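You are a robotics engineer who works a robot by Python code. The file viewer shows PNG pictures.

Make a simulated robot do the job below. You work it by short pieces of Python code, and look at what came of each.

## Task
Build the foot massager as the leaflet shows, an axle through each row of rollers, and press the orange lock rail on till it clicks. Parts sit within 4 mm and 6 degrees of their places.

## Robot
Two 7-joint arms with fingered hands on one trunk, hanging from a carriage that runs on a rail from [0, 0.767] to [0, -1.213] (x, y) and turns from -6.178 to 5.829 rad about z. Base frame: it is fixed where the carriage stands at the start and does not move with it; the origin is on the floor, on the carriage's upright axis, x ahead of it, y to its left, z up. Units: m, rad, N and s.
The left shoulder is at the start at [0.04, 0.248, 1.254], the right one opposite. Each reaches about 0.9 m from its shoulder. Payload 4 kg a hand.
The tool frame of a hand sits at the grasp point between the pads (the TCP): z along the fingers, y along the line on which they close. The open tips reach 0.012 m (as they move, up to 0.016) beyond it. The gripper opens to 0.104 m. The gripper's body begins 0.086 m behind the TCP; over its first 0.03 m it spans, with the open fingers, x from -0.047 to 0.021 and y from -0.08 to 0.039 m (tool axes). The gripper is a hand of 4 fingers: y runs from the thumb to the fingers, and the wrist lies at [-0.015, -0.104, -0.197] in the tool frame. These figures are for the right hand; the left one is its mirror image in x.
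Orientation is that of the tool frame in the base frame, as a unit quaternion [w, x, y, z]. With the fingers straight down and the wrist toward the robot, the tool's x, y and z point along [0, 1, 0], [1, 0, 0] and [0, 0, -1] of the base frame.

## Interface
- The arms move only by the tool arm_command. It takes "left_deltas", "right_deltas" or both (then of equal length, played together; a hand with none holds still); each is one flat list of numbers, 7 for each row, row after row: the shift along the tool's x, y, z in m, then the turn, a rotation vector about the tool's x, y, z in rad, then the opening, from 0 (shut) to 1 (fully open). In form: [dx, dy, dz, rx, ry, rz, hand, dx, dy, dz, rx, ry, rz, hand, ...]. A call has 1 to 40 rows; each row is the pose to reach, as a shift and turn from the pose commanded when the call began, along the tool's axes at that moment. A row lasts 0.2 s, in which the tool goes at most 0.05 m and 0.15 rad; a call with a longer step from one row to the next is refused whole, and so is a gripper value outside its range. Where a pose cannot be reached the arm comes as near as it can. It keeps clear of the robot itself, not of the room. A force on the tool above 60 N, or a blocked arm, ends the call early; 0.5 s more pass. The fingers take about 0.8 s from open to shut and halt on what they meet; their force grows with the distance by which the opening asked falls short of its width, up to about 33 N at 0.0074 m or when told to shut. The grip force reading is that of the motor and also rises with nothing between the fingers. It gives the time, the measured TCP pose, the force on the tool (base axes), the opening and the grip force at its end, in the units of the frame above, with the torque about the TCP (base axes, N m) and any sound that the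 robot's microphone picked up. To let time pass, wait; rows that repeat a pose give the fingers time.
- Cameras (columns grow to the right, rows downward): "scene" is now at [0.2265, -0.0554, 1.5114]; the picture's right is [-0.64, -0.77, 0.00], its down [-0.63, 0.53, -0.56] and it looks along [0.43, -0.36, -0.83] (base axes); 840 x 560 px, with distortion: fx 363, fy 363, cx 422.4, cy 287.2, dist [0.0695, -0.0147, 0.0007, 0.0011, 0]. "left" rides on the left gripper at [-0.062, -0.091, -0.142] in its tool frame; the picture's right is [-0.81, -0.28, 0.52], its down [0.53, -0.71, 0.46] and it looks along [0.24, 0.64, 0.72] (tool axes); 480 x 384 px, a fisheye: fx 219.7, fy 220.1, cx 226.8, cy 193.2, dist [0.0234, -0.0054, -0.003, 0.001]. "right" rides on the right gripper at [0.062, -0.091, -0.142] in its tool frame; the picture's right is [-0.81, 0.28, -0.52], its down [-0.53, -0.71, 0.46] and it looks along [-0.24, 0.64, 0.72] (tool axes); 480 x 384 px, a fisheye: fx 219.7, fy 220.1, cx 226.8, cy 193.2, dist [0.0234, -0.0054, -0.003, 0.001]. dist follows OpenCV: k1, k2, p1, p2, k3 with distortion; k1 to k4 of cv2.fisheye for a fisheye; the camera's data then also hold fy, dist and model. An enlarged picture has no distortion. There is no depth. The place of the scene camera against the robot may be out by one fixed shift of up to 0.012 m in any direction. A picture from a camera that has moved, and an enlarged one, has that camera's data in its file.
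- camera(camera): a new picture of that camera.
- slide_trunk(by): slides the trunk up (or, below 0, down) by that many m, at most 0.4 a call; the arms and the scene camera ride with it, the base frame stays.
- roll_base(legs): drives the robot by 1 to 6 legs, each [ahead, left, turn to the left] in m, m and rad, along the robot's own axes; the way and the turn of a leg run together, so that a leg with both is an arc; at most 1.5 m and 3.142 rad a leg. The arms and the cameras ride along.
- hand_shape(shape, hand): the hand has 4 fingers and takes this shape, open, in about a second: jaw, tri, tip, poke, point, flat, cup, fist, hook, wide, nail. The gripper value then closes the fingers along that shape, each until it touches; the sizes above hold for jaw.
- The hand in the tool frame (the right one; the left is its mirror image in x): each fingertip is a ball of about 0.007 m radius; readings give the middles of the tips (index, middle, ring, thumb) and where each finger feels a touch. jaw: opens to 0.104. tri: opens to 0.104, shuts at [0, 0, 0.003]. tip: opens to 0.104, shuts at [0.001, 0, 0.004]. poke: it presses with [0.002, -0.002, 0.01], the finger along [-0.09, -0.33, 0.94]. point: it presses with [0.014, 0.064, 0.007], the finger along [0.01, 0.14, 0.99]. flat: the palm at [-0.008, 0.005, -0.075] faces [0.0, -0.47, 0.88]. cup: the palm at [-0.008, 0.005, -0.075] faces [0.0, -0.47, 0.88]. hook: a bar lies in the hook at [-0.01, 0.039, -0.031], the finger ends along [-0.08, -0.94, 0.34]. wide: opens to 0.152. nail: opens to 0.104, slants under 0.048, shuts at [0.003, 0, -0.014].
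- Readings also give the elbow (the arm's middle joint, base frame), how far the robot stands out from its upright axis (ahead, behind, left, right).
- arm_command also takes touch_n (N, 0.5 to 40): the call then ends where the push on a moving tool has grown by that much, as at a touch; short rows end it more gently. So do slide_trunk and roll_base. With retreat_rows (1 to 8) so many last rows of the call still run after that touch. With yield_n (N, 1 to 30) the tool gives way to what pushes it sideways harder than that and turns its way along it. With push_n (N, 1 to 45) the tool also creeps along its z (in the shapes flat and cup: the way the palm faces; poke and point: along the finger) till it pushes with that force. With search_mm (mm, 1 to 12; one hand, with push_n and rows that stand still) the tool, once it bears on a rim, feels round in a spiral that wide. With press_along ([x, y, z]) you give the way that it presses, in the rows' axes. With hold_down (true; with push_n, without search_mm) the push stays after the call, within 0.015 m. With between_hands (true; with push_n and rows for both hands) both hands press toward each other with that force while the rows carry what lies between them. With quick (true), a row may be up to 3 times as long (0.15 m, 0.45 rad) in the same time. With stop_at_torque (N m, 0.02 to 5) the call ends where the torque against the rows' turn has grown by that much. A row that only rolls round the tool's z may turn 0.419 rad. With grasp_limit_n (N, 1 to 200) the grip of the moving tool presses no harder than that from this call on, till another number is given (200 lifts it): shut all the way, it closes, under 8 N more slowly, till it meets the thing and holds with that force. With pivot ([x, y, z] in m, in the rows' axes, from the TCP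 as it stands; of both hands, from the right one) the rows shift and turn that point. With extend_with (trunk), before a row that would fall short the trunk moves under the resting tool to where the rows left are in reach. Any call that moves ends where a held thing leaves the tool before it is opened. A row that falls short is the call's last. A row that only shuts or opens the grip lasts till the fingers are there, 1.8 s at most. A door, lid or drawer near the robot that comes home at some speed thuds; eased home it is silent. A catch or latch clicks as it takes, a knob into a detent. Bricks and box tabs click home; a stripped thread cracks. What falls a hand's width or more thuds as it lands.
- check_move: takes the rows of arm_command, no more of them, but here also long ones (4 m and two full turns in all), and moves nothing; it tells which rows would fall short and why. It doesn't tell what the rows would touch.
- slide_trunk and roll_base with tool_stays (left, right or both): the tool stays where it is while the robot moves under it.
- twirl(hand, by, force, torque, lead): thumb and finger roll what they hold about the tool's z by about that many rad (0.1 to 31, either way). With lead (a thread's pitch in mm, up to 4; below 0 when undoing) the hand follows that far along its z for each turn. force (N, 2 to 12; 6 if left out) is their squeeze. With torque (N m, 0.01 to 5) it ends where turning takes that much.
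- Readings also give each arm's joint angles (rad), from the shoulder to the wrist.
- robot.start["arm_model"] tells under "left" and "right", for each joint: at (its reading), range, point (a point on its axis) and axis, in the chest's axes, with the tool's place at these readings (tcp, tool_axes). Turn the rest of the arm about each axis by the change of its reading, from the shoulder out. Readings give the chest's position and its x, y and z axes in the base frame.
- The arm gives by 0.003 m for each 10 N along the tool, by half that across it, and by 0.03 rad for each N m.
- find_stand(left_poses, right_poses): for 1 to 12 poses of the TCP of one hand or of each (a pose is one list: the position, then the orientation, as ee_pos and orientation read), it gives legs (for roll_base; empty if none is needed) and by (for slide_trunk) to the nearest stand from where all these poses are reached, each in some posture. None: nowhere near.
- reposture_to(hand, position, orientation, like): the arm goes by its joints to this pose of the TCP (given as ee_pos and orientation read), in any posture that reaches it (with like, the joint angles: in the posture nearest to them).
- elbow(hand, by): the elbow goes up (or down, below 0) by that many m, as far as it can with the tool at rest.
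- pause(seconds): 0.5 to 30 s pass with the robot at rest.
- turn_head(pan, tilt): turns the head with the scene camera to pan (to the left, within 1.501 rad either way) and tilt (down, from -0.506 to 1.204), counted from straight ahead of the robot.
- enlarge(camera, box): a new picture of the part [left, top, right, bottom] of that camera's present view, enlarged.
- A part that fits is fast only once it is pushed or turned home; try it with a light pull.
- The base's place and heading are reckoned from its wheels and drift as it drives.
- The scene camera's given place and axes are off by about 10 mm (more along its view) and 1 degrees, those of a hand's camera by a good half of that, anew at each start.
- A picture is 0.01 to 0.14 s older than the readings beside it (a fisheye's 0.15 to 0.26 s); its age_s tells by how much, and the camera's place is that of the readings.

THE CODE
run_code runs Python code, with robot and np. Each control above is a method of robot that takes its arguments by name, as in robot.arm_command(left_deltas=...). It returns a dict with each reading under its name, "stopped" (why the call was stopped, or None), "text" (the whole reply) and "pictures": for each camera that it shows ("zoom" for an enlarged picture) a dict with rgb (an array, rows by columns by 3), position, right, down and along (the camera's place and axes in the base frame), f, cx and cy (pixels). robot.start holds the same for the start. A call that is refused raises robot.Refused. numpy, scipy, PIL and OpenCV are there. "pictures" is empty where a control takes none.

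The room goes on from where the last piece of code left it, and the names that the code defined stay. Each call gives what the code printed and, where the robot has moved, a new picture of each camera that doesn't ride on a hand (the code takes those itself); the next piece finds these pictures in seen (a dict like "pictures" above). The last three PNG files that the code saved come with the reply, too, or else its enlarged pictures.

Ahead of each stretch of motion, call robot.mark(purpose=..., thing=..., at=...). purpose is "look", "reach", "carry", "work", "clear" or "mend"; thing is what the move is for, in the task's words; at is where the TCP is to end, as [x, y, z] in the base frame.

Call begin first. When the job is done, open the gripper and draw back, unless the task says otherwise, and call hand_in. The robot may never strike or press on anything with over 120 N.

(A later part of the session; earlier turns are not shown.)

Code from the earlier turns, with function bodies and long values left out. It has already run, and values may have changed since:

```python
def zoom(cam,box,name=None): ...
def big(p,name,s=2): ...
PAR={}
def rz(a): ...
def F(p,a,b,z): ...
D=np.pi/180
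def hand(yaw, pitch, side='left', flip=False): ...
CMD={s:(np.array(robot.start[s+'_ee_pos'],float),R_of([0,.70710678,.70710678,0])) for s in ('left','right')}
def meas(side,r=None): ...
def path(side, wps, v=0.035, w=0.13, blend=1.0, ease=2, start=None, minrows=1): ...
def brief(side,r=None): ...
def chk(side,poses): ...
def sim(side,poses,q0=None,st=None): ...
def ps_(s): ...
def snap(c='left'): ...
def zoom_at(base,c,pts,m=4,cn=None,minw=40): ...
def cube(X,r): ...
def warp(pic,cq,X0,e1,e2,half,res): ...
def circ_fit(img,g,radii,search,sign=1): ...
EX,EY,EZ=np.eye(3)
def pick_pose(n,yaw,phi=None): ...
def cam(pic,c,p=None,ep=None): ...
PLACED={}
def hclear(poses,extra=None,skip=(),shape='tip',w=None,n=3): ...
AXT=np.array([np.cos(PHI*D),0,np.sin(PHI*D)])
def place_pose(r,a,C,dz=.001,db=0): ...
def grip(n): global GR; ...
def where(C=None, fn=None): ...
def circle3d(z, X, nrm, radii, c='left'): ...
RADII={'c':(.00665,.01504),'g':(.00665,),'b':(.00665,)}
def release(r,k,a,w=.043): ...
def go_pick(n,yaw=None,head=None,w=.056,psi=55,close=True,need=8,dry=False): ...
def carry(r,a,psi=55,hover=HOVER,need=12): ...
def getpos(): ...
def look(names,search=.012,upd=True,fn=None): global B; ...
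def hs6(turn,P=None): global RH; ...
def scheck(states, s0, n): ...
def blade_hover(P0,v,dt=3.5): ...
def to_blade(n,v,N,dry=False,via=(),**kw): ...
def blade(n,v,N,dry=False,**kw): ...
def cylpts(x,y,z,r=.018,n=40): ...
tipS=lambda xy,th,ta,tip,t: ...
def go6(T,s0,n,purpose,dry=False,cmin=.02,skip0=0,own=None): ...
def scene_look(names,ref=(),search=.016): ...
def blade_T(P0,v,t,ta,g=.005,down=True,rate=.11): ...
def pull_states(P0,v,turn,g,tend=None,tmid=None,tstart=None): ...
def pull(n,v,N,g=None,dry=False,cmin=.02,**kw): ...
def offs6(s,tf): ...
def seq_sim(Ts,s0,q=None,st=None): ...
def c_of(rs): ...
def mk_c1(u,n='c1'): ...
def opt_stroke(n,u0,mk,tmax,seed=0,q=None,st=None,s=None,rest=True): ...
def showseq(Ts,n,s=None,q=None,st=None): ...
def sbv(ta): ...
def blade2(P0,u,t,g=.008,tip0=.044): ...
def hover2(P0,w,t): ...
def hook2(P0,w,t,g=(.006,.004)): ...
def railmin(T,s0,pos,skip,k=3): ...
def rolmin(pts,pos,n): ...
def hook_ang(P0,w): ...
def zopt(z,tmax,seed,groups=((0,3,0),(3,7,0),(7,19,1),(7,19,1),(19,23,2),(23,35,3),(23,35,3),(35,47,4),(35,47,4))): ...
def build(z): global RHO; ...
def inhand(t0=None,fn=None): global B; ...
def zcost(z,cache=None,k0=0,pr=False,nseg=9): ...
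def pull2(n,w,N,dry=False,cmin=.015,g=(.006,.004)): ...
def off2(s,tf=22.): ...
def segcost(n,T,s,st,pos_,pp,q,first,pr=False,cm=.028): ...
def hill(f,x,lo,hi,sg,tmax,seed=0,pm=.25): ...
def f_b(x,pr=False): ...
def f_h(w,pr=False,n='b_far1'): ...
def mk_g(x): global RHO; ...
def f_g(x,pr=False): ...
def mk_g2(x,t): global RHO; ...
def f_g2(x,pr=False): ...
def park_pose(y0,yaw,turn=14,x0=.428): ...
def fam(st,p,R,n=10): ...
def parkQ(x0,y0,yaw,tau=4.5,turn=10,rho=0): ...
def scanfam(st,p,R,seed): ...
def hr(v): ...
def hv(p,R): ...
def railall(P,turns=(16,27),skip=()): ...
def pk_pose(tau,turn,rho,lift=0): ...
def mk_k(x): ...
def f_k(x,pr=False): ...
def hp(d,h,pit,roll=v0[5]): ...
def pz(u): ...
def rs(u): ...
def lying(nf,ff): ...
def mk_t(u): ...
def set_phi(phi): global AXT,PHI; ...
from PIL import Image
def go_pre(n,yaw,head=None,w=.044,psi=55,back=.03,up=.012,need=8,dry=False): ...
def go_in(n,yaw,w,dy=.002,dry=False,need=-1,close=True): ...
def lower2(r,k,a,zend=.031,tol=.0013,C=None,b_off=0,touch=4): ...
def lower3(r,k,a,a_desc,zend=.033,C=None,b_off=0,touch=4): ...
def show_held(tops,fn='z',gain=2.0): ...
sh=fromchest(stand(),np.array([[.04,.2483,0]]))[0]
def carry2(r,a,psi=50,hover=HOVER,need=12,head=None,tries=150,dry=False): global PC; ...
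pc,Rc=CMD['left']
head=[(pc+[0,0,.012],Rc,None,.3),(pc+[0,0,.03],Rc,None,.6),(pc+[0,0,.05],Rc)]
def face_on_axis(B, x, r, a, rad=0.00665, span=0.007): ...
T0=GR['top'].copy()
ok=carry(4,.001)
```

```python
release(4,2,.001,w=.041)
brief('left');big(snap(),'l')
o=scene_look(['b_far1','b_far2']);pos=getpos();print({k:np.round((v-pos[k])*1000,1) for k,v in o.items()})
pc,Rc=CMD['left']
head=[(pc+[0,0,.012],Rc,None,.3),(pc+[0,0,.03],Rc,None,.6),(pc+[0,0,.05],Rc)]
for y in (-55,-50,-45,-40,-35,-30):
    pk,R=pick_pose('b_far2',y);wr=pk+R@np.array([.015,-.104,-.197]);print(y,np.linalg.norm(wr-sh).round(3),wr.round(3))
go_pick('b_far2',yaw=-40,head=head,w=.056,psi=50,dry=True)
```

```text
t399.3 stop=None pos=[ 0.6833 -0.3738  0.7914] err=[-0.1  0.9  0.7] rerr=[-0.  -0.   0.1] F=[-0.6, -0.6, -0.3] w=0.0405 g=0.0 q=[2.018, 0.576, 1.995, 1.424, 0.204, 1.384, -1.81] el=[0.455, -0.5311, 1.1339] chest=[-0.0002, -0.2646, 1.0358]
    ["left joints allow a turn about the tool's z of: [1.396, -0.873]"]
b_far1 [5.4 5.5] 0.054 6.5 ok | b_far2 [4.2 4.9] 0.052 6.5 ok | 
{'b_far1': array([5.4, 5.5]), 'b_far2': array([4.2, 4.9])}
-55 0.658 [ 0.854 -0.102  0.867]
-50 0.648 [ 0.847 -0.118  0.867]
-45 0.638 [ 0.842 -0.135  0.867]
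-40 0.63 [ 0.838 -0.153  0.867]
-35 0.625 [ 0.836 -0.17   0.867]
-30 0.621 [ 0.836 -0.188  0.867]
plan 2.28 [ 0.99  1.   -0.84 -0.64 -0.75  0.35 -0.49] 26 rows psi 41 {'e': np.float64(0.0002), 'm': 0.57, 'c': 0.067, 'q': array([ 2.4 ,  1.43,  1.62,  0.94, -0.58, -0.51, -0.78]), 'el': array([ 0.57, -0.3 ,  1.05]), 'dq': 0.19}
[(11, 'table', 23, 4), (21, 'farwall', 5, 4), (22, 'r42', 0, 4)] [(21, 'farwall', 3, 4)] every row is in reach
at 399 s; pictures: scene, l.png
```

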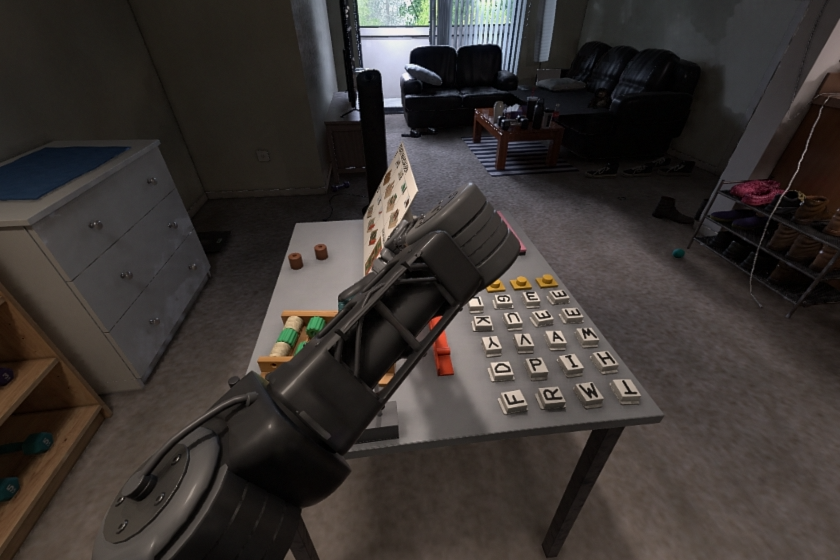

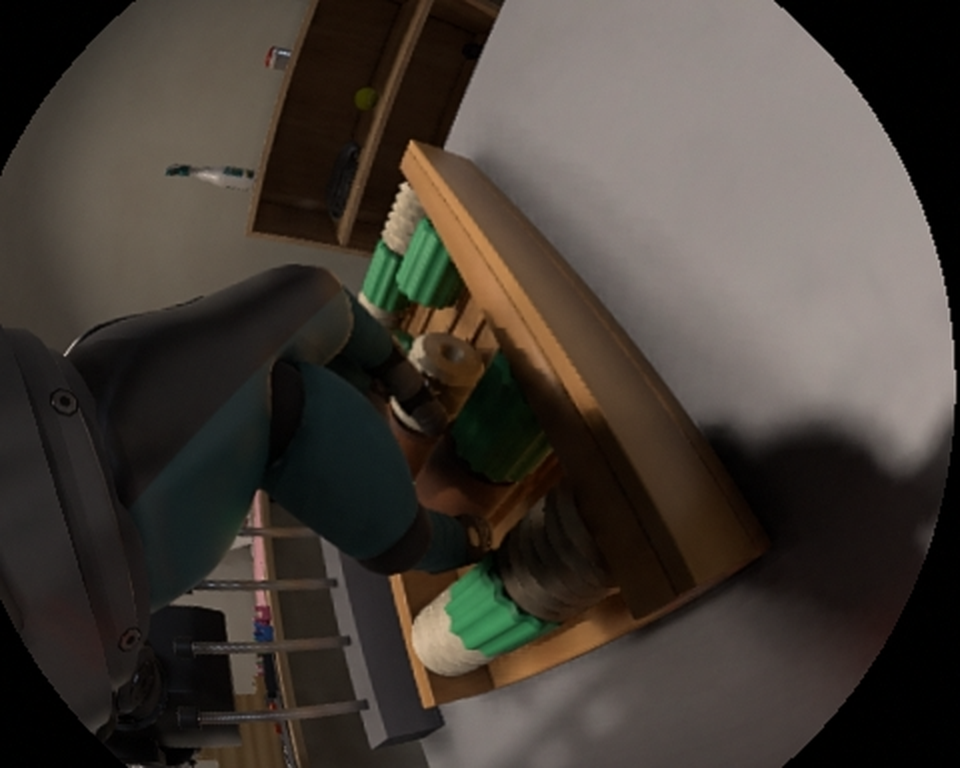

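```python
ok=go_pick('b_far2',yaw=-38,head=head,w=.056,psi=50)
B=snap();big(B,'l')
if ok: o=look(['b_far1'],upd=False)
zoom('scene',[250,295,410,395],'s');
```

```text
plan 2.51 [ 0.83  1.   -1.   -0.9   0.45 -0.97  0.41] 26 rows psi 42 {'e': np.float64(0.0002), 'm': 0.58, 'c': 0.05, 'q': array([ 2.34,  1.41,  1.68,  0.96, -0.53, -0.48, -0.8 ]), 'el': array([ 0.57, -0.31,  1.05]), 'dq': 0.21}
[(11, 'table', 23, 4), (22, 'farwall', 4, 4), (22, 'r42', 0, 4)] [(22, 'farwall', 2, 4)] every row is in reach
t407.3 stop=None pos=[ 1.0399 -0.1845  0.7726] err=[ 0.7 -1.6 -0.8] rerr=[-0.1  0.1  0.2] F=[-0.5, -0.1, 0.2] w=0.029 g=15.3 q=[2.258, 1.407, 1.744, 0.958, -0.522, -0.476, -0.785] el=[0.5749, -0.3087, 1.0459] chest=[-0.0002, -0.2646, 1.0358]
    ['left_touch: [[0.0002, 0.0157, 0.0042], -, -, [-0.0015, -0.0191, 0.0025]]', "left joints allow a turn about the tool's z of: [1.047, -0.175]"]
centre in tool [ 1.3 -0.3  1.3] bore r 6.6 0.059
b_far1 [-0.8  0.1] 0.059 6.5 ok |
at 407 s; pictures: scene, l.png, s.png
```

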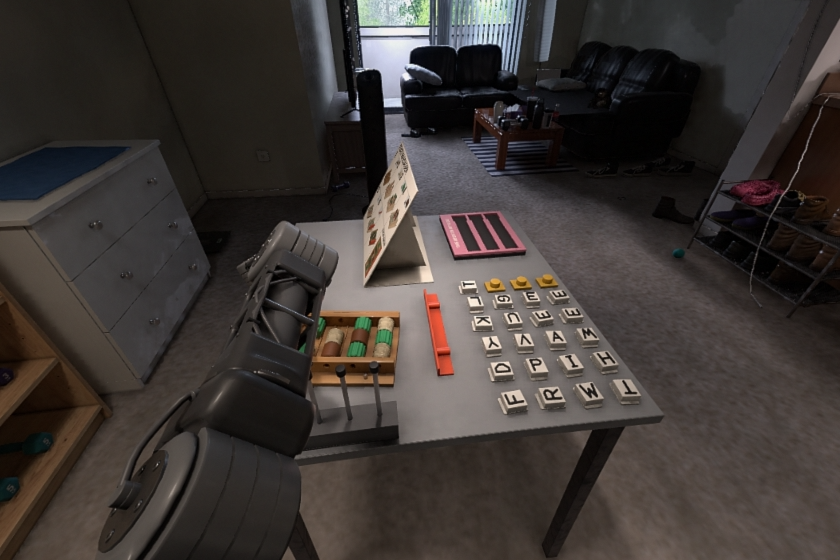

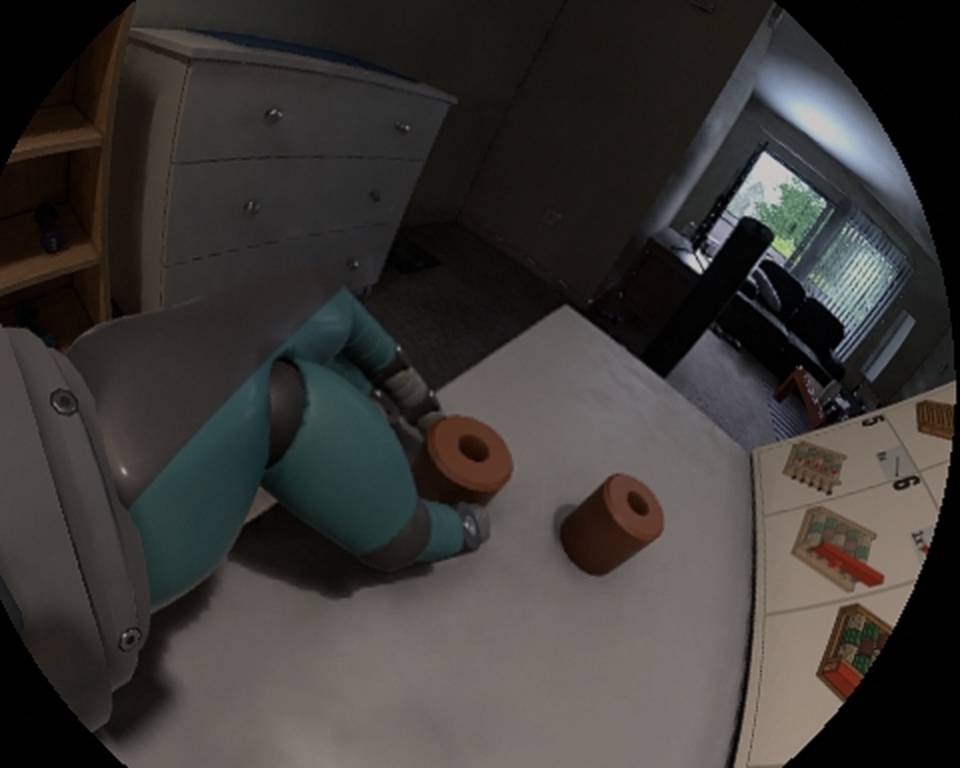

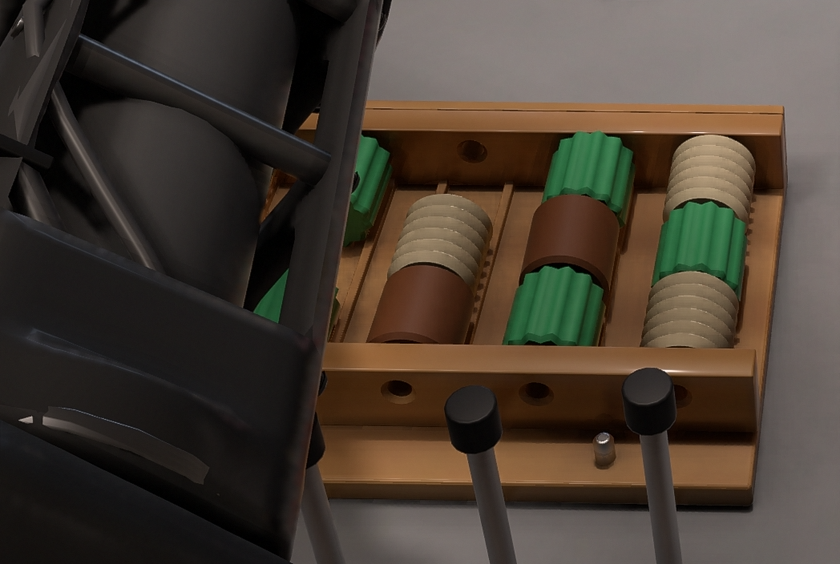

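```python
T0=GR['top'].copy()
ok=carry(2,.001,psi=50)
if ok:
    loc,C,x=where();B=snap();big(B,'l')
    print('grip-time est diff along axis',((GR['top']-T0)@AXT*1000).round(1))
    for rk in ((2,1),(3,2)):
        try: print(rk,face_on_axis(B,x,rk[0],PLACED[rk]))
        except Exception as e: print(rk,e)
```

```text
plan 1.91 [ 1.    0.49 -0.85  0.31 -0.32 -0.15  0.06] 22 rows psi 39 {'e': np.float64(0.0001), 'm': 0.67, 'c': 0.059, 'q': array([ 2.29,  0.7 ,  1.82,  1.5 , -0.03,  1.26, -1.86]), 'el': array([ 0.49, -0.47,  1.18]), 'dq': 0.18}
[(11, 'r21', 19, 27), (11, 'r23', 19, 25), (24, 'r32', 19, 4)] [(31, 'r13', 13, 27)] every row is in reach at seat [(-5, 'r12', 0, 1), (-5, 'r32', 0, 5), (3, 'r13', 0, 2)]
t412.2 stop=None pos=[ 0.6968 -0.2671  0.8236] err=[-1.5  2.6 -1.4] rerr=[ 0.2  0.1 -0.1] F=[0.5, 0.8, -0.8] w=0.0284 g=15.2 q=[2.269, 0.698, 1.824, 1.508, -0.012, 1.257, -1.873] el=[0.4842, -0.4737, 1.177] chest=[-0.0003, -0.2646, 1.0362]
    ['left_touch: [[0.0, 0.0163, 0.0044], -, -, [-0.001, -0.0183, 0.003]]', "left joints allow a turn about the tool's z of: [1.222, -1.047]"]
held: shift [-0.9 -1.4  1.9] bore r 6.65 fits differ 0.7 tilt 0.4 score 0.054
frame seen at [-0.  -0.1  0. ] mm, turn [ 0.02 -0.07 -0.02] sd [0.2 0.3 0.3] 188 pts, med 0.07
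roller at a,b,z [-1.2 54.3 70.3]
grip-time est diff along axis 0.3
(2, 1) (np.float64(-39.2), 'miss', np.float64(1.5), 'score', 0.05)
(3, 2) (np.float64(1.2), 'miss', np.float64(0.3), 'score', 0.034)
at 412 s; pictures: scene, l.png
```

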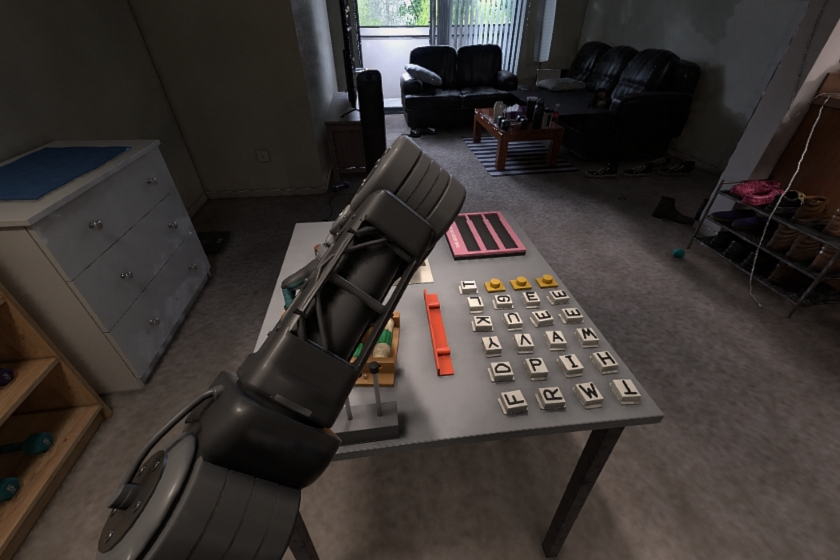

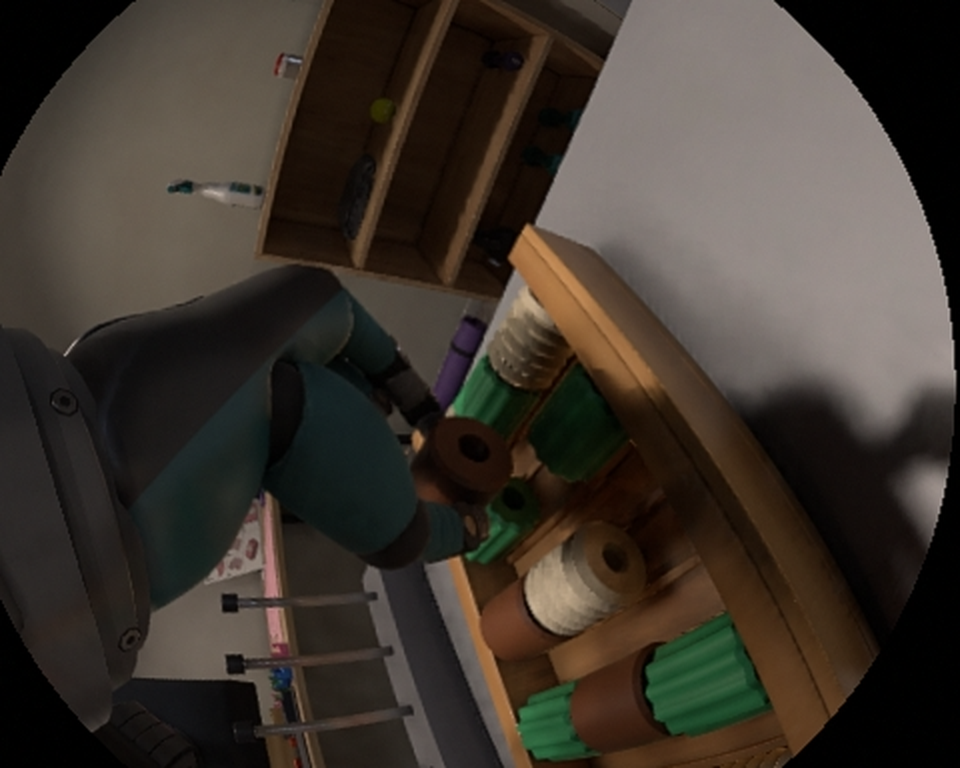

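```python
loc=lower2(2,2,a=.0005,zend=.035,b_off=.0008)
big(snap(),'l')
```

```text
held: shift [-0.1 -0.1 -0.1] bore r 6.67 fits differ 0.8 tilt 0.5 score 0.054
frame seen at [-0.  -0.1  0. ] mm, turn [ 0.02 -0.07 -0.02] sd [0.2 0.3 0.3] 188 pts, med 0.07
roller at a,b,z [-1.1 54.2 70.4]
t414.3 stop=None pos=[ 0.6998 -0.2693  0.7878] err=[ 0.1  1.9 -1.8] rerr=[ 0.2  0.1 -0.1] F=[0.3, 0.5, -0.6] w=0.0284 g=15.3 q=[2.217, 0.754, 1.897, 1.478, -0.007, 1.222, -1.831] el=[0.498, -0.4677, 1.1606] chest=[-0.0003, -0.2646, 1.0362]
    ['left_touch: [[0.0004, 0.0162, 0.0043], -, -, [-0.0005, -0.0193, 0.003]]', "left joints allow a turn about the tool's z of: [1.222, -1.047]"]
frame seen at [0.8 0.1 0.4] mm, turn [ 0.03 -0.07 -0.03] sd [0.3 0.3 0.3] 138 pts, med 0.11
roller at a,b,z [ 1.4 52.2 34.3]
at 415 s; pictures: scene, l.png
```

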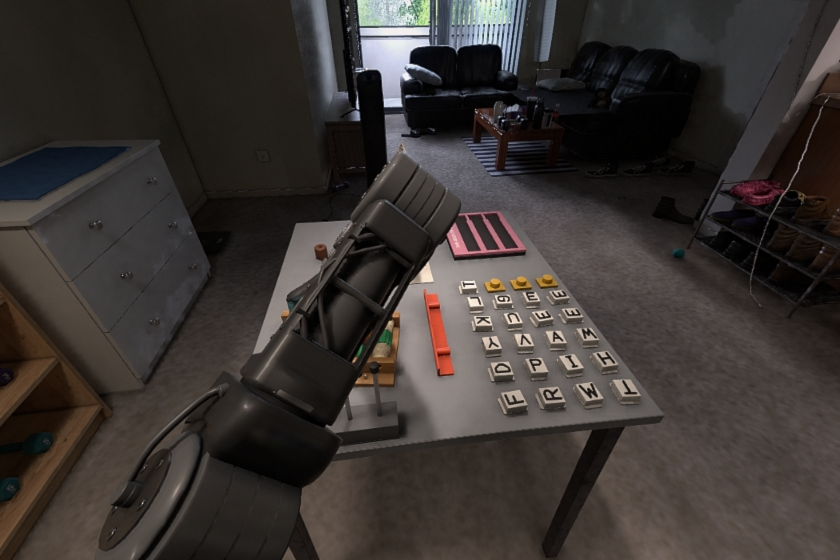

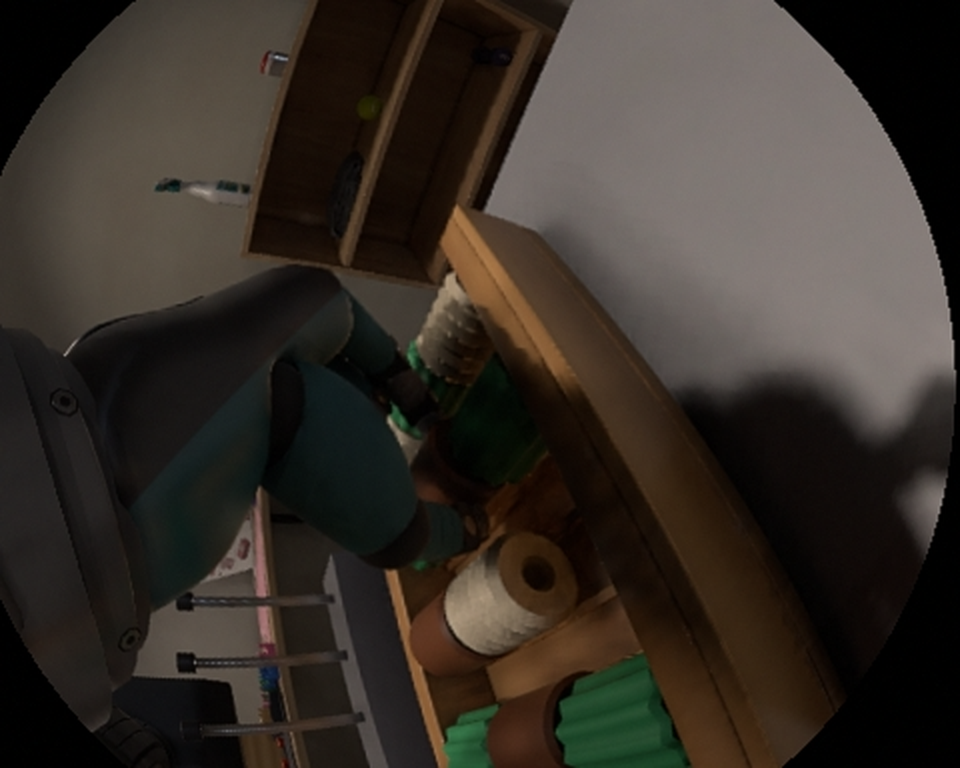

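```python
release(2,2,.001,w=.041)
brief('left');big(snap(),'l')
pc,Rc=CMD['left']
head=[(pc+[0,0,.012],Rc,None,.3),(pc+[0,0,.03],Rc,None,.6),(pc+[0,0,.05],Rc)]
for y in (-45,-40,-35,-30,-25,-20):
    pk,R=pick_pose('b_far1',y);wr=pk+R@np.array([.015,-.104,-.197]);print(y,np.linalg.norm(wr-sh).round(3),wr.round(3))
for y in (-35,-28): go_pick('b_far1',yaw=y,head=head,w=.056,psi=50,dry=True)
```

```text
t415.9 stop=None pos=[ 0.7004 -0.2697  0.7882] err=[ 0.4  0.9 -0.8] rerr=[ 0.1  0.  -0.1] F=[0.3, -1.5, 1.9] w=0.0407 g=0.1 q=[2.215, 0.75, 1.897, 1.478, -0.009, 1.223, -1.829] el=[0.4947, -0.47, 1.1599] chest=[-0.0001, -0.2649, 1.0362]
    ['left_touch: [[-0.0026, 0.0399, -0.0085], -, -, -]', "left joints allow a turn about the tool's z of: [1.222, -1.047]"]
-45 0.663 [ 0.883 -0.204  0.867]
-40 0.658 [ 0.88  -0.221  0.867]
-35 0.654 [ 0.877 -0.239  0.867]
-30 0.652 [ 0.877 -0.257  0.867]
-25 0.652 [ 0.878 -0.275  0.867]
-20 0.654 [ 0.88  -0.292  0.867]
plan 3.32 [ 0.92  1.   -0.82  0.55 -1.    0.66 -0.68] 26 rows psi 28 {'e': np.float64(0.0001), 'm': 0.53, 'c': 0.046, 'q': array([ 2.21,  1.44,  2.04,  0.73, -0.39, -0.18, -1.07]), 'el': array([ 0.57, -0.31,  1.03]), 'dq': 0.21}
[(11, 'table', 23, 4), (20, 'r22', 0, 4), (22, 'r13', 4, 4)] [(22, 'r13', 2, 4)] every row is in reach
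plan 2.22 [ 0.88  0.3   0.28 -0.24 -0.79  0.25  0.52] 23 rows psi 34 {'e': np.float64(0.0002), 'm': 0.34, 'c': 0.057, 'q': array([ 1.91,  1.37,  2.23,  0.75,  0.26, -0.11, -1.53]), 'el': array([ 0.57, -0.33,  1.03]), 'dq': 0.17}
[(11, 'table', 20, 4), (20, 'r22', 0, 4), (22, 'r32', 0, 4)] [(23, 'r23', 0, 4)] every row is in reach
at 416 s; pictures: scene, l.png
```

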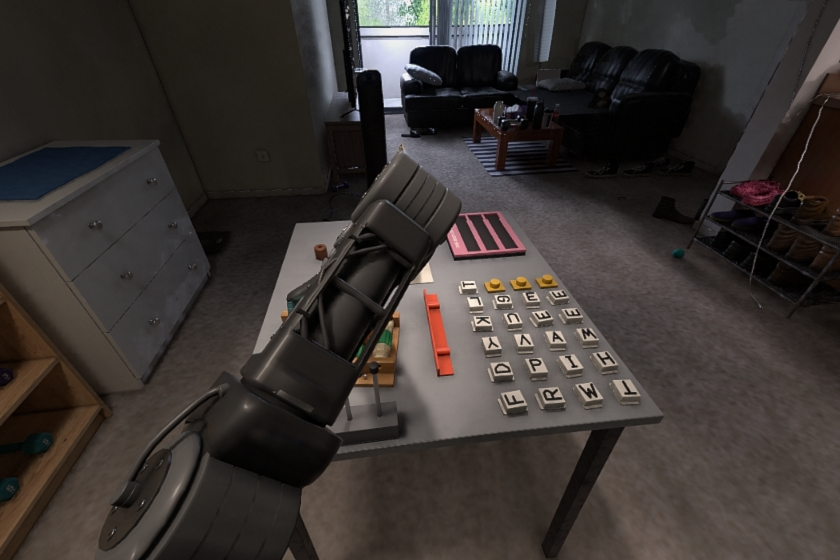

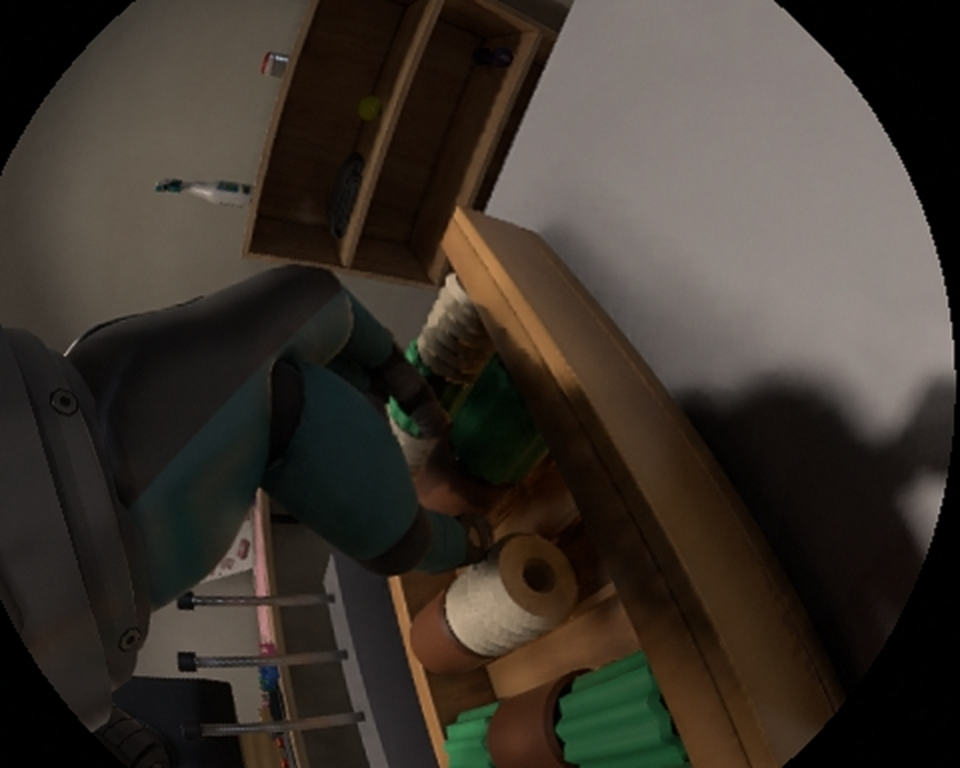

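```python
set_phi(30)
ok=go_pick('b_far1',yaw=-36,head=head,w=.056,psi=45)
B=snap();big(B,'l')
zoom('scene',[250,295,410,395],'s');
```

```text
plan 2.89 [ 1.    0.2  -0.79  0.1  -0.39 -0.19 -0.21] 24 rows psi 24 {'e': np.float64(0.0001), 'm': 0.54, 'c': 0.057, 'q': array([ 2.41,  1.47,  1.91,  0.73, -0.3 , -0.24, -1.21]), 'el': array([ 0.58, -0.3 ,  1.03]), 'dq': 0.21}
[(10, 'table', 21, 9), (20, 'r22', 0, 4), (21, 'r23', 3, 4)] [(21, 'r23', 1, 4)] every row is in reach
t422.9 stop=None pos=[ 1.0788 -0.2516  0.7739] err=[-1.4  0.1  0.6] rerr=[-0.1  0.   0.1] F=[0.2, 0.4, 0.6] w=0.0308 g=15.1 q=[2.335, 1.459, 1.958, 0.744, -0.29, -0.251, -1.196] el=[0.5756, -0.302, 1.0313] chest=[-0.0003, -0.2646, 1.0362]
    ['left_touch: [[-0.0014, 0.0172, 0.004], -, -, [-0.0013, -0.0177, 0.0048]]', "left joints allow a turn about the tool's z of: [0.698, 0.0]"]
centre in tool [ 0.1 -1.8  6.1] bore r 6.65 0.058
at 423 s; pictures: scene, l.png, s.png
```

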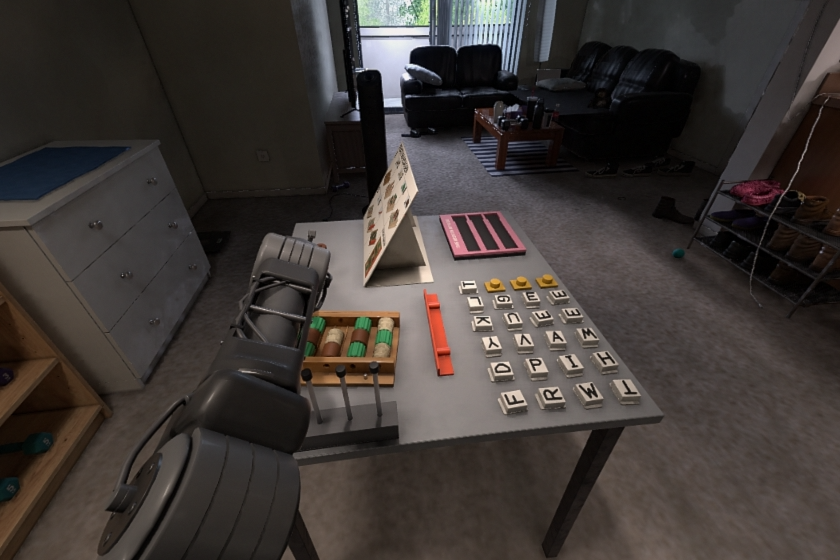

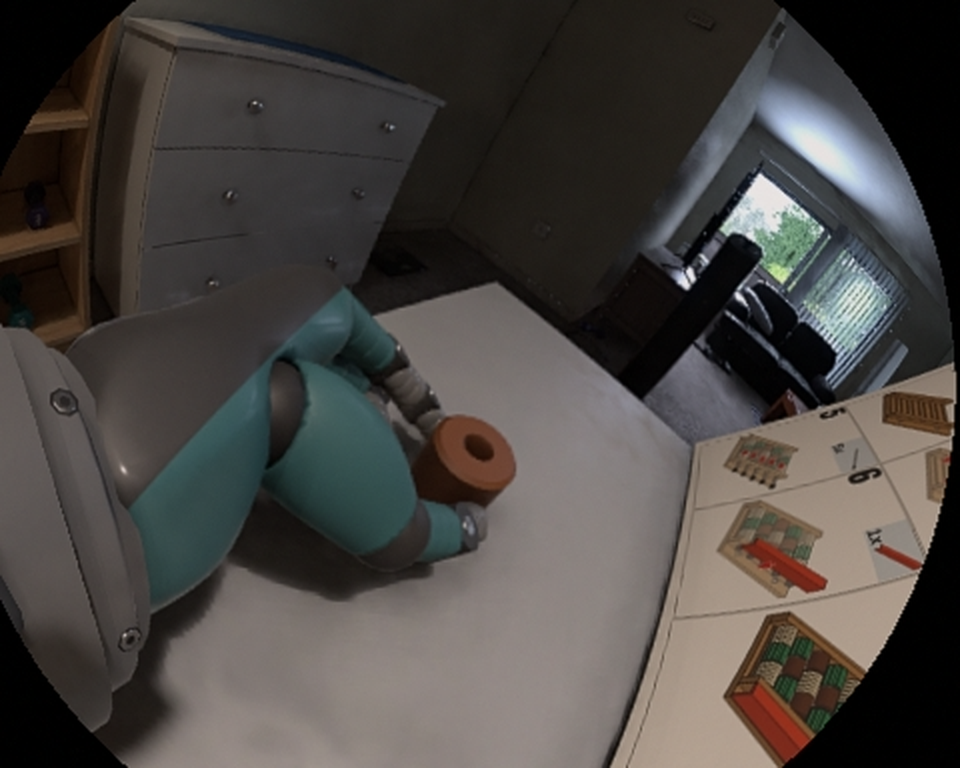

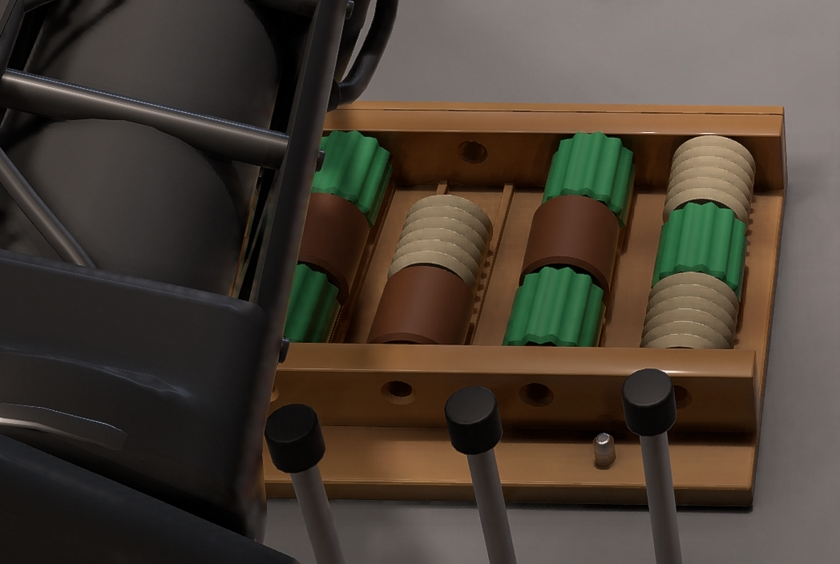

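```python
T0=GR['top'].copy()
ok=carry(3,.040,psi=45)
if ok:
    loc,C,x=where();B=snap();big(B,'l')
    print('grip-time est diff along axis',((GR['top']-T0)@AXT*1000).round(1))
    for rk in ((3,2),):
        try: print(rk,face_on_axis(B,x,rk[0],PLACED[rk]))
        except Exception as e: print(rk,e)
    show_held([T0,GR['top']])
```

```text
plan 2.05 [ 0.91 -0.14 -0.79  0.82 -0.67 -0.18  0.46] 20 rows psi 29 {'e': np.float64(0.0001), 'm': 0.59, 'c': 0.062, 'q': array([ 2.36,  0.74,  1.94,  1.33, -0.15,  1.38, -1.68]), 'el': array([ 0.49, -0.45,  1.18]), 'dq': 0.16}
[(11, 'r32', 17, 27), (15, 'farwall', 17, 25), (27, 'r43', 17, 4)] [(33, 'farwall', 12, 27)] every row is in reach at seat [(-2, 'r23', 0, 1), (-2, 'r43', 0, 5), (0, 'farwall', 0, 5)]
t427.6 stop=None pos=[ 0.7289 -0.3268  0.8304] err=[-1.5  0.4  0.5] rerr=[-0.1 -0.1 -0. ] F=[0.3, -0.4, -0.3] w=0.0307 g=15.0 q=[2.335, 0.735, 1.936, 1.339, -0.113, 1.372, -1.703] el=[0.4925, -0.4592, 1.1839] chest=[-0.0009, -0.2644, 1.0372]
    ['left_touch: [[-0.0012, 0.0175, 0.004], -, -, [-0.0019, -0.0183, 0.0044]]', "left joints allow a turn about the tool's z of: [1.222, -0.698]"]
held: shift [-0.6  2.  -0.2] bore r 6.69 fits differ 0.0 tilt 1.2 score 0.057
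frame seen at [-0.1 -0.2  1.6] mm, turn [ 0.02 -0.06 -0.03] sd [0.2 0.3 0.3] 235 pts, med 0.1
roller at a,b,z [39.2  2.1 72.7]
grip-time est diff along axis -0.6
(3, 2) (np.float64(1.6), 'miss', np.float64(0.3), 'score', 0.035)
at 428 s; pictures: scene, l.png, z.png
```

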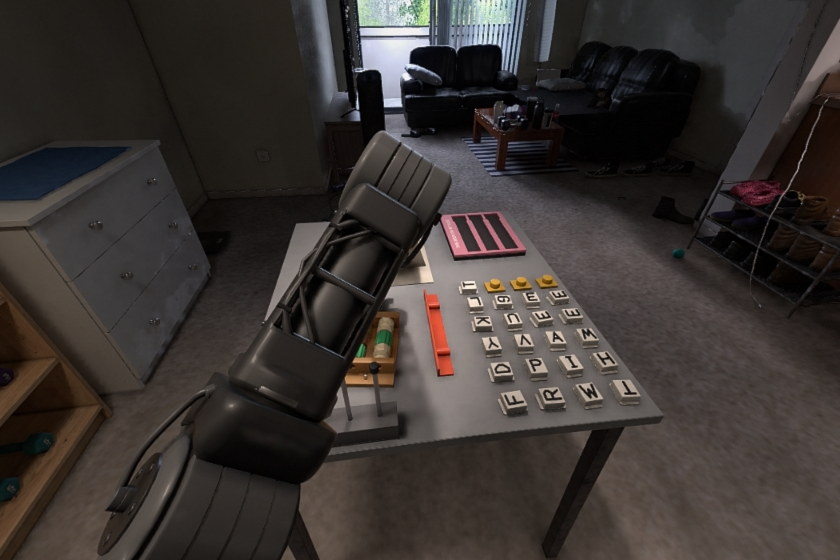

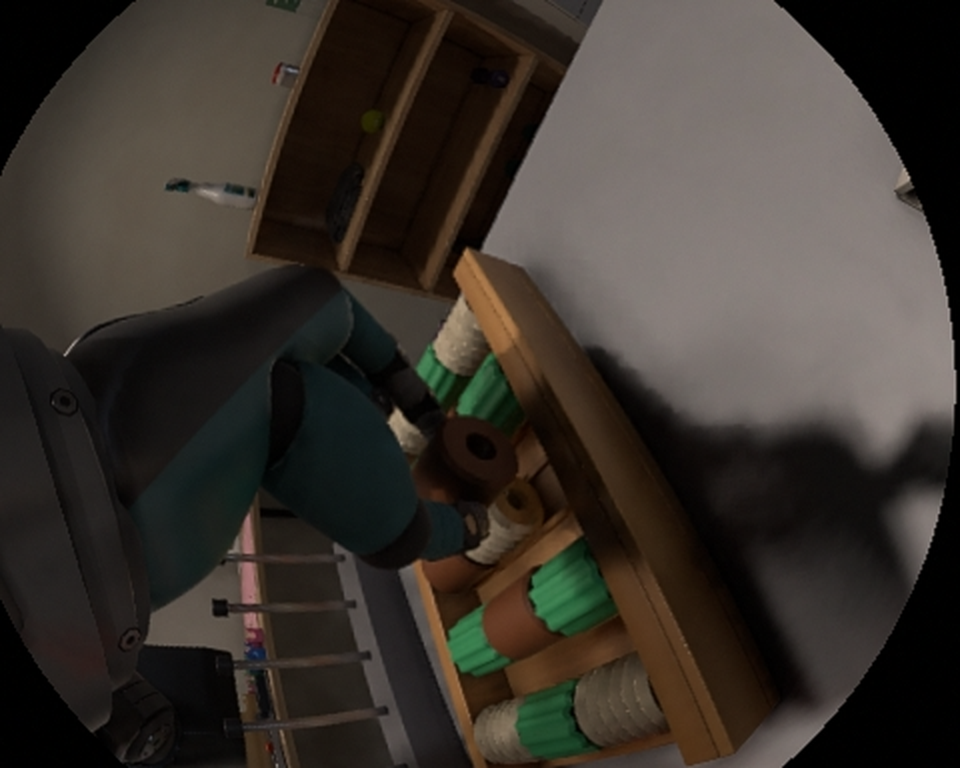

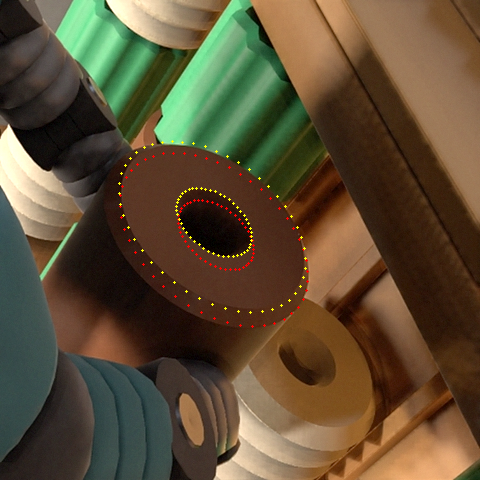

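```python
loc=lower2(3,3,a=.0402,zend=.0355,b_off=.0003)
big(snap(),'l')
```

```text
held: shift [-0.1 -0.2 -0.2] bore r 6.66 fits differ 0.0 tilt 1.2 score 0.057
frame seen at [-0.1 -0.2  1.6] mm, turn [ 0.02 -0.06 -0.03] sd [0.2 0.3 0.3] 235 pts, med 0.1
roller at a,b,z [39.4  1.9 72.8]
!! ended short stopped in row 4 (left hand): the force on the tool changed by as much as was asked; the commanded pose now lies on the row's line, as far along as the tool got [-0.2  0.4 21.3]
t429.1 stop=stopped in row 4 (left hand): the force on the tool changed by as much as was asked; the commanded pose now lies on the row's line, as far along as the tool got pos=[ 0.7307 -0.3285  0.8139] err=[0. 0. 0.] rerr=[0. 0. 0.] F=[0.3, 0.0, -0.6] w=0.0307 g=14.8 q=[2.306, 0.756, 1.965, 1.325, -0.108, 1.358, -1.688] el=[0.4944, -0.4588, 1.173] chest=[-0.0008, -0.2644, 1.0372]
    ['left_touch: [[-0.0009, 0.0159, 0.0033], -, -, [-0.0015, -0.0185, 0.0029]]', "left joints allow a turn about the tool's z of: [1.222, -0.698]", "stopped in row 4 (left hand): the force on the tool changed by as much as was asked; the commanded pose now lies on the row's line, as far along as the tool got"]
frame seen at [ 0.5 -0.1  1. ] mm, turn [ 0.    0.02 -0.01] sd [0.3 0.3 0.3] 196 pts, med 0.1
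roller at a,b,z [40.8  0.3 56.8]
!! force [ 0.3  0.  -0.6]
at 429 s; pictures: scene, l.png
```

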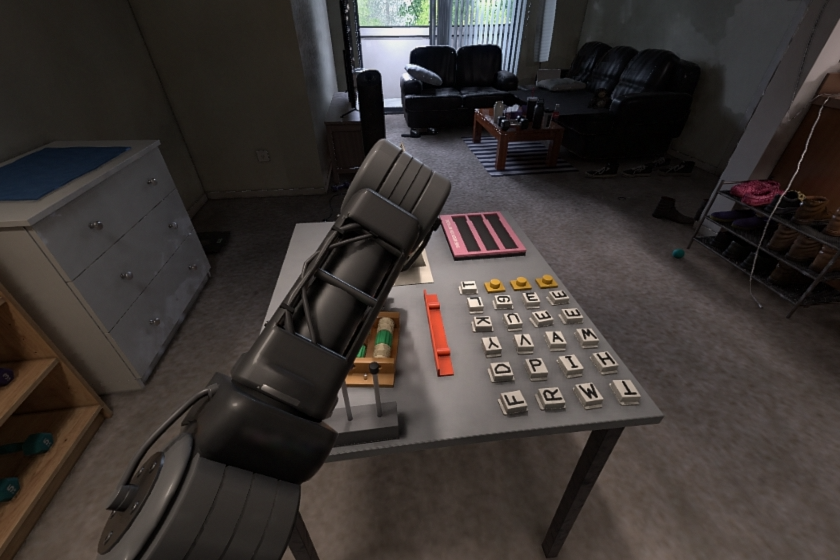

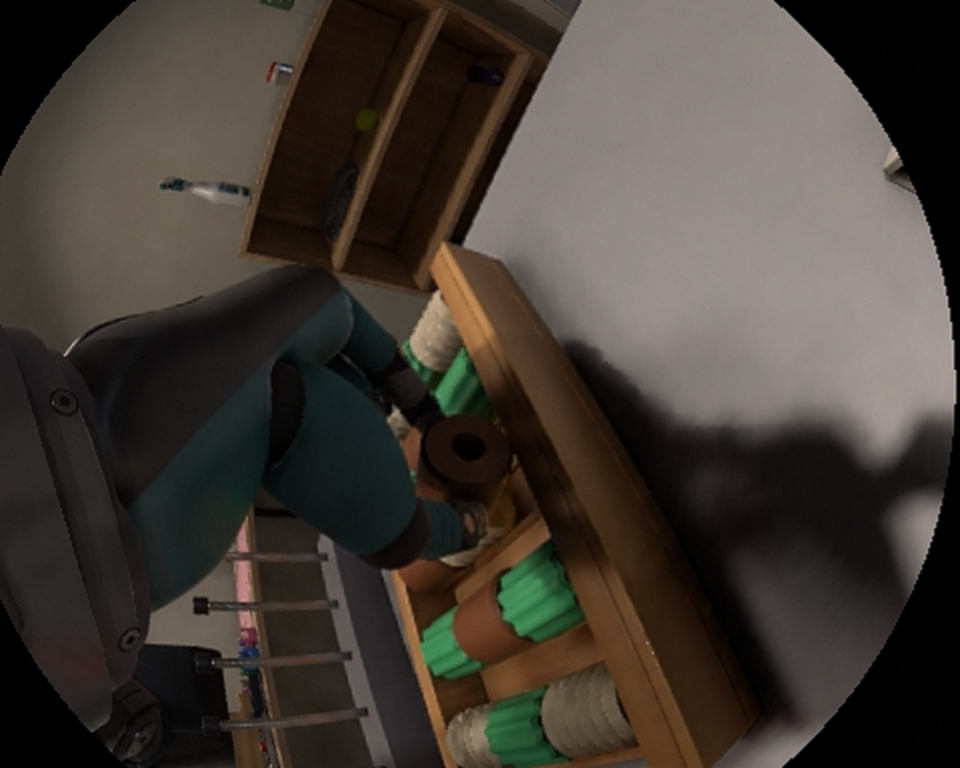

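```python
B=snap();p,R=meas('left');Cc=GR['top']+.019*AXT
best=None
for ph in range(30,56,4):
    ax=np.array([np.cos(ph*D),0,np.sin(ph*D)]);X=p+R@(Cc-.019*ax);z=zoom_at(B,'left',cube(X,.022),m=0);cq=cam(z,'left')
    e1=R@EY;e2=R@np.cross(ax,EY);img,g=warp(z,cq,X,e1,e2,.017,.00015);s,a,b,r=circ_fit(img,g,[.0064,.0067],.007)
    X2,nn,e2_=circle3d(z,X+a*e1+b*e2,-R@ax,RADII['b']);n_t=-R.T@nn
    print(ph,round(s,3),(R.T@(X2-p)*1000).round(1),n_t.round(3),round(np.degrees(np.arctan2(n_t[2],n_t[0])),1),round(e2_,3))
im=np.clip(255*(z['rgb']/255.*2.2)**.8,0,255).astype(np.uint8);Image.fromarray(im).resize((900,900),Image.LANCZOS).save('z.png')
```

```text
30 0.037 [-12.1   2.4  -4.9] [0.833 0.011 0.553] 33.6 0.117
34 0.038 [-13.1   1.3  -6.6] [ 0.762 -0.025  0.647] 40.3 0.09
38 0.042 [-13.3  -0.3  -8.9] [ 0.657 -0.006  0.754] 48.9 0.026
42 0.05 [-13.3  -0.4  -9.1] [ 0.645 -0.008  0.764] 49.8 0.017
46 0.051 [-13.2  -0.4  -9.1] [ 0.643 -0.004  0.765] 49.9 0.022
50 0.053 [-13.3  -0.6  -9.2] [ 0.645 -0.008  0.764] 49.9 0.022
54 0.049 [-13.3  -0.6  -9.2] [ 0.644 -0.008  0.765] 49.9 0.021
at 429 s; pictures: z.png
```

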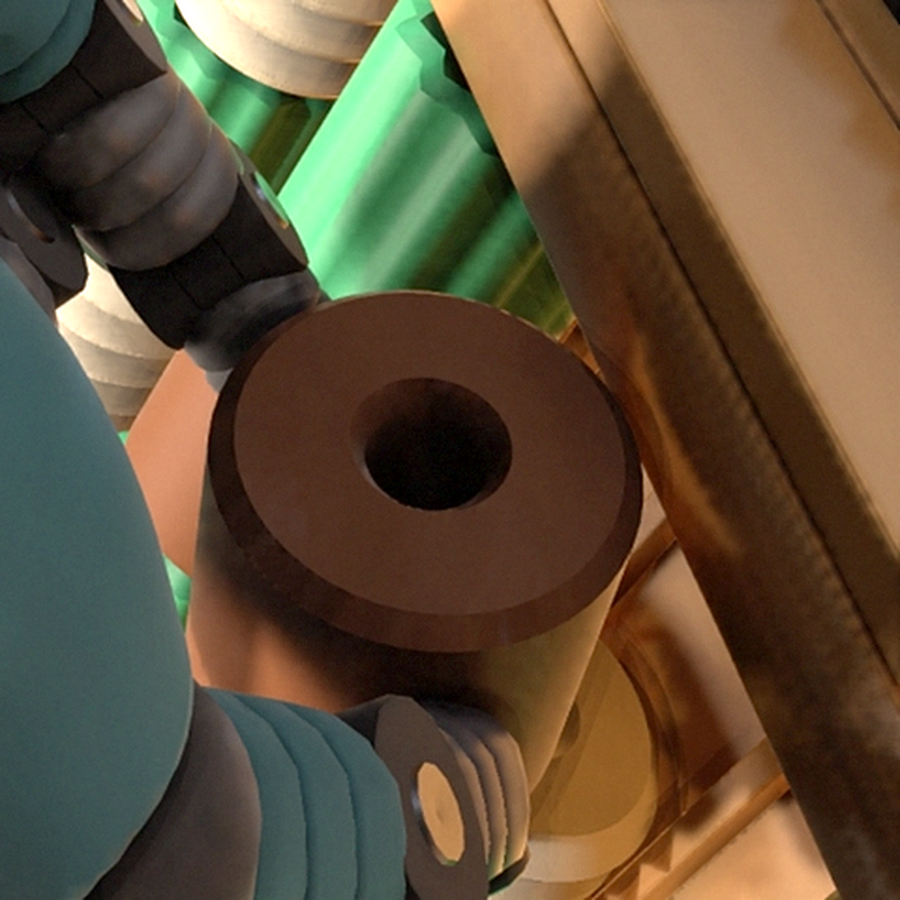

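```python
set_phi(49.9);GR['top']=np.array([-.0133,-.0005,-.0092]);C=GR['top']+.0193*AXT;print(C)
for dz in (.005,.008,.011,.014):
    print(dz,hclear([(*place_pose(3,.0392,C,dz),0)],w=.031,n=3),hclear([(*place_pose(3,.0392,C,dz),0)],w=.040,n=4))
loc,_,x=where(C)
pc,Rc=CMD['left'];Rz=rz(PAR['fyaw']);Xc=pc+Rc@C
def tuck(a,z,th,b=.0003):
    R=hand(PAR['fyaw']/D,90+49.9-th);X=Xc+Rz@(np.array([a,b,z])-loc);return X-R@C,R
print(hv(pc,Rc))
Pt=path('left',[(*tuck(.0383,.0577,20),None,.15),(*tuck(.0380,.0577,10),None,.5),(*tuck(.0385,.0565,0),None,.5)],blend=.6)
Pd=path('left',[(*tuck(.0392,.040,0),None,.2)],start=Pt[-1],blend=.6)
print(len(Pt),ps_(sim('left',Pt+Pd)),chk('left',Pt+Pd).split('\n')[0],hclear(Pt+Pd,w=.031))
```

```text
[-0.00086841 -0.0005      0.00556298]
0.005 [(-3, 'farwall', 0, 5), (-1, 'leaflet', 0, 12), (2, 'r43', 0, 5)] [(-3, 'farwall', 0, 5), (-1, 'leaflet', 0, 12), (-1, 'r43', 0, 5), (0, 'r23', 0, 1)]
0.008 [(-1, 'farwall', 0, 5), (0, 'leaflet', 0, 12), (4, 'r43', 0, 5)] [(-1, 'farwall', 0, 5), (0, 'leaflet', 0, 12), (1, 'r43', 0, 5), (2, 'r23', 0, 1)]
0.011 [(1, 'leaflet', 0, 12), (2, 'farwall', 0, 1), (6, 'r43', 0, 5)] [(1, 'leaflet', 0, 12), (2, 'farwall', 0, 1), (2, 'r43', 0, 4), (4, 'r23', 0, 1)]
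0.014 [(2, 'leaflet', 0, 12), (4, 'farwall', 0, 1), (8, 'r43', 0, 4)] [(2, 'leaflet', 0, 12), (4, 'farwall', 0, 1), (4, 'r43', 0, 4), (6, 'r23', 0, 1)]
frame seen at [ 0.6 -0.   1. ] mm, turn [ 0.    0.03 -0.01] sd [0.3 0.3 0.3] 194 pts, med 0.11
roller at a,b,z [41.1 -0.3 56.8]
[   0.7307       -0.3285        0.8139      171.42483802   60.25877031
 -179.91411561]
7 {'e': np.float64(0.0001), 'm': 0.25, 'c': 0.002, 'q': array([ 2.1 ,  1.02,  2.21,  0.92, -0.21,  1.75, -1.85]), 'el': array([ 0.54, -0.43,  1.1 ]), 'dq': 0.08} every row is in reach [(1, 'farwall', 10, 1), (1, 'leaflet', 10, 12), (7, 'r23', 10, 1)]
at 429 s; pictures: scene, 1503_zoom.png, 1504_zoom.png, 1505_zoom.png
```

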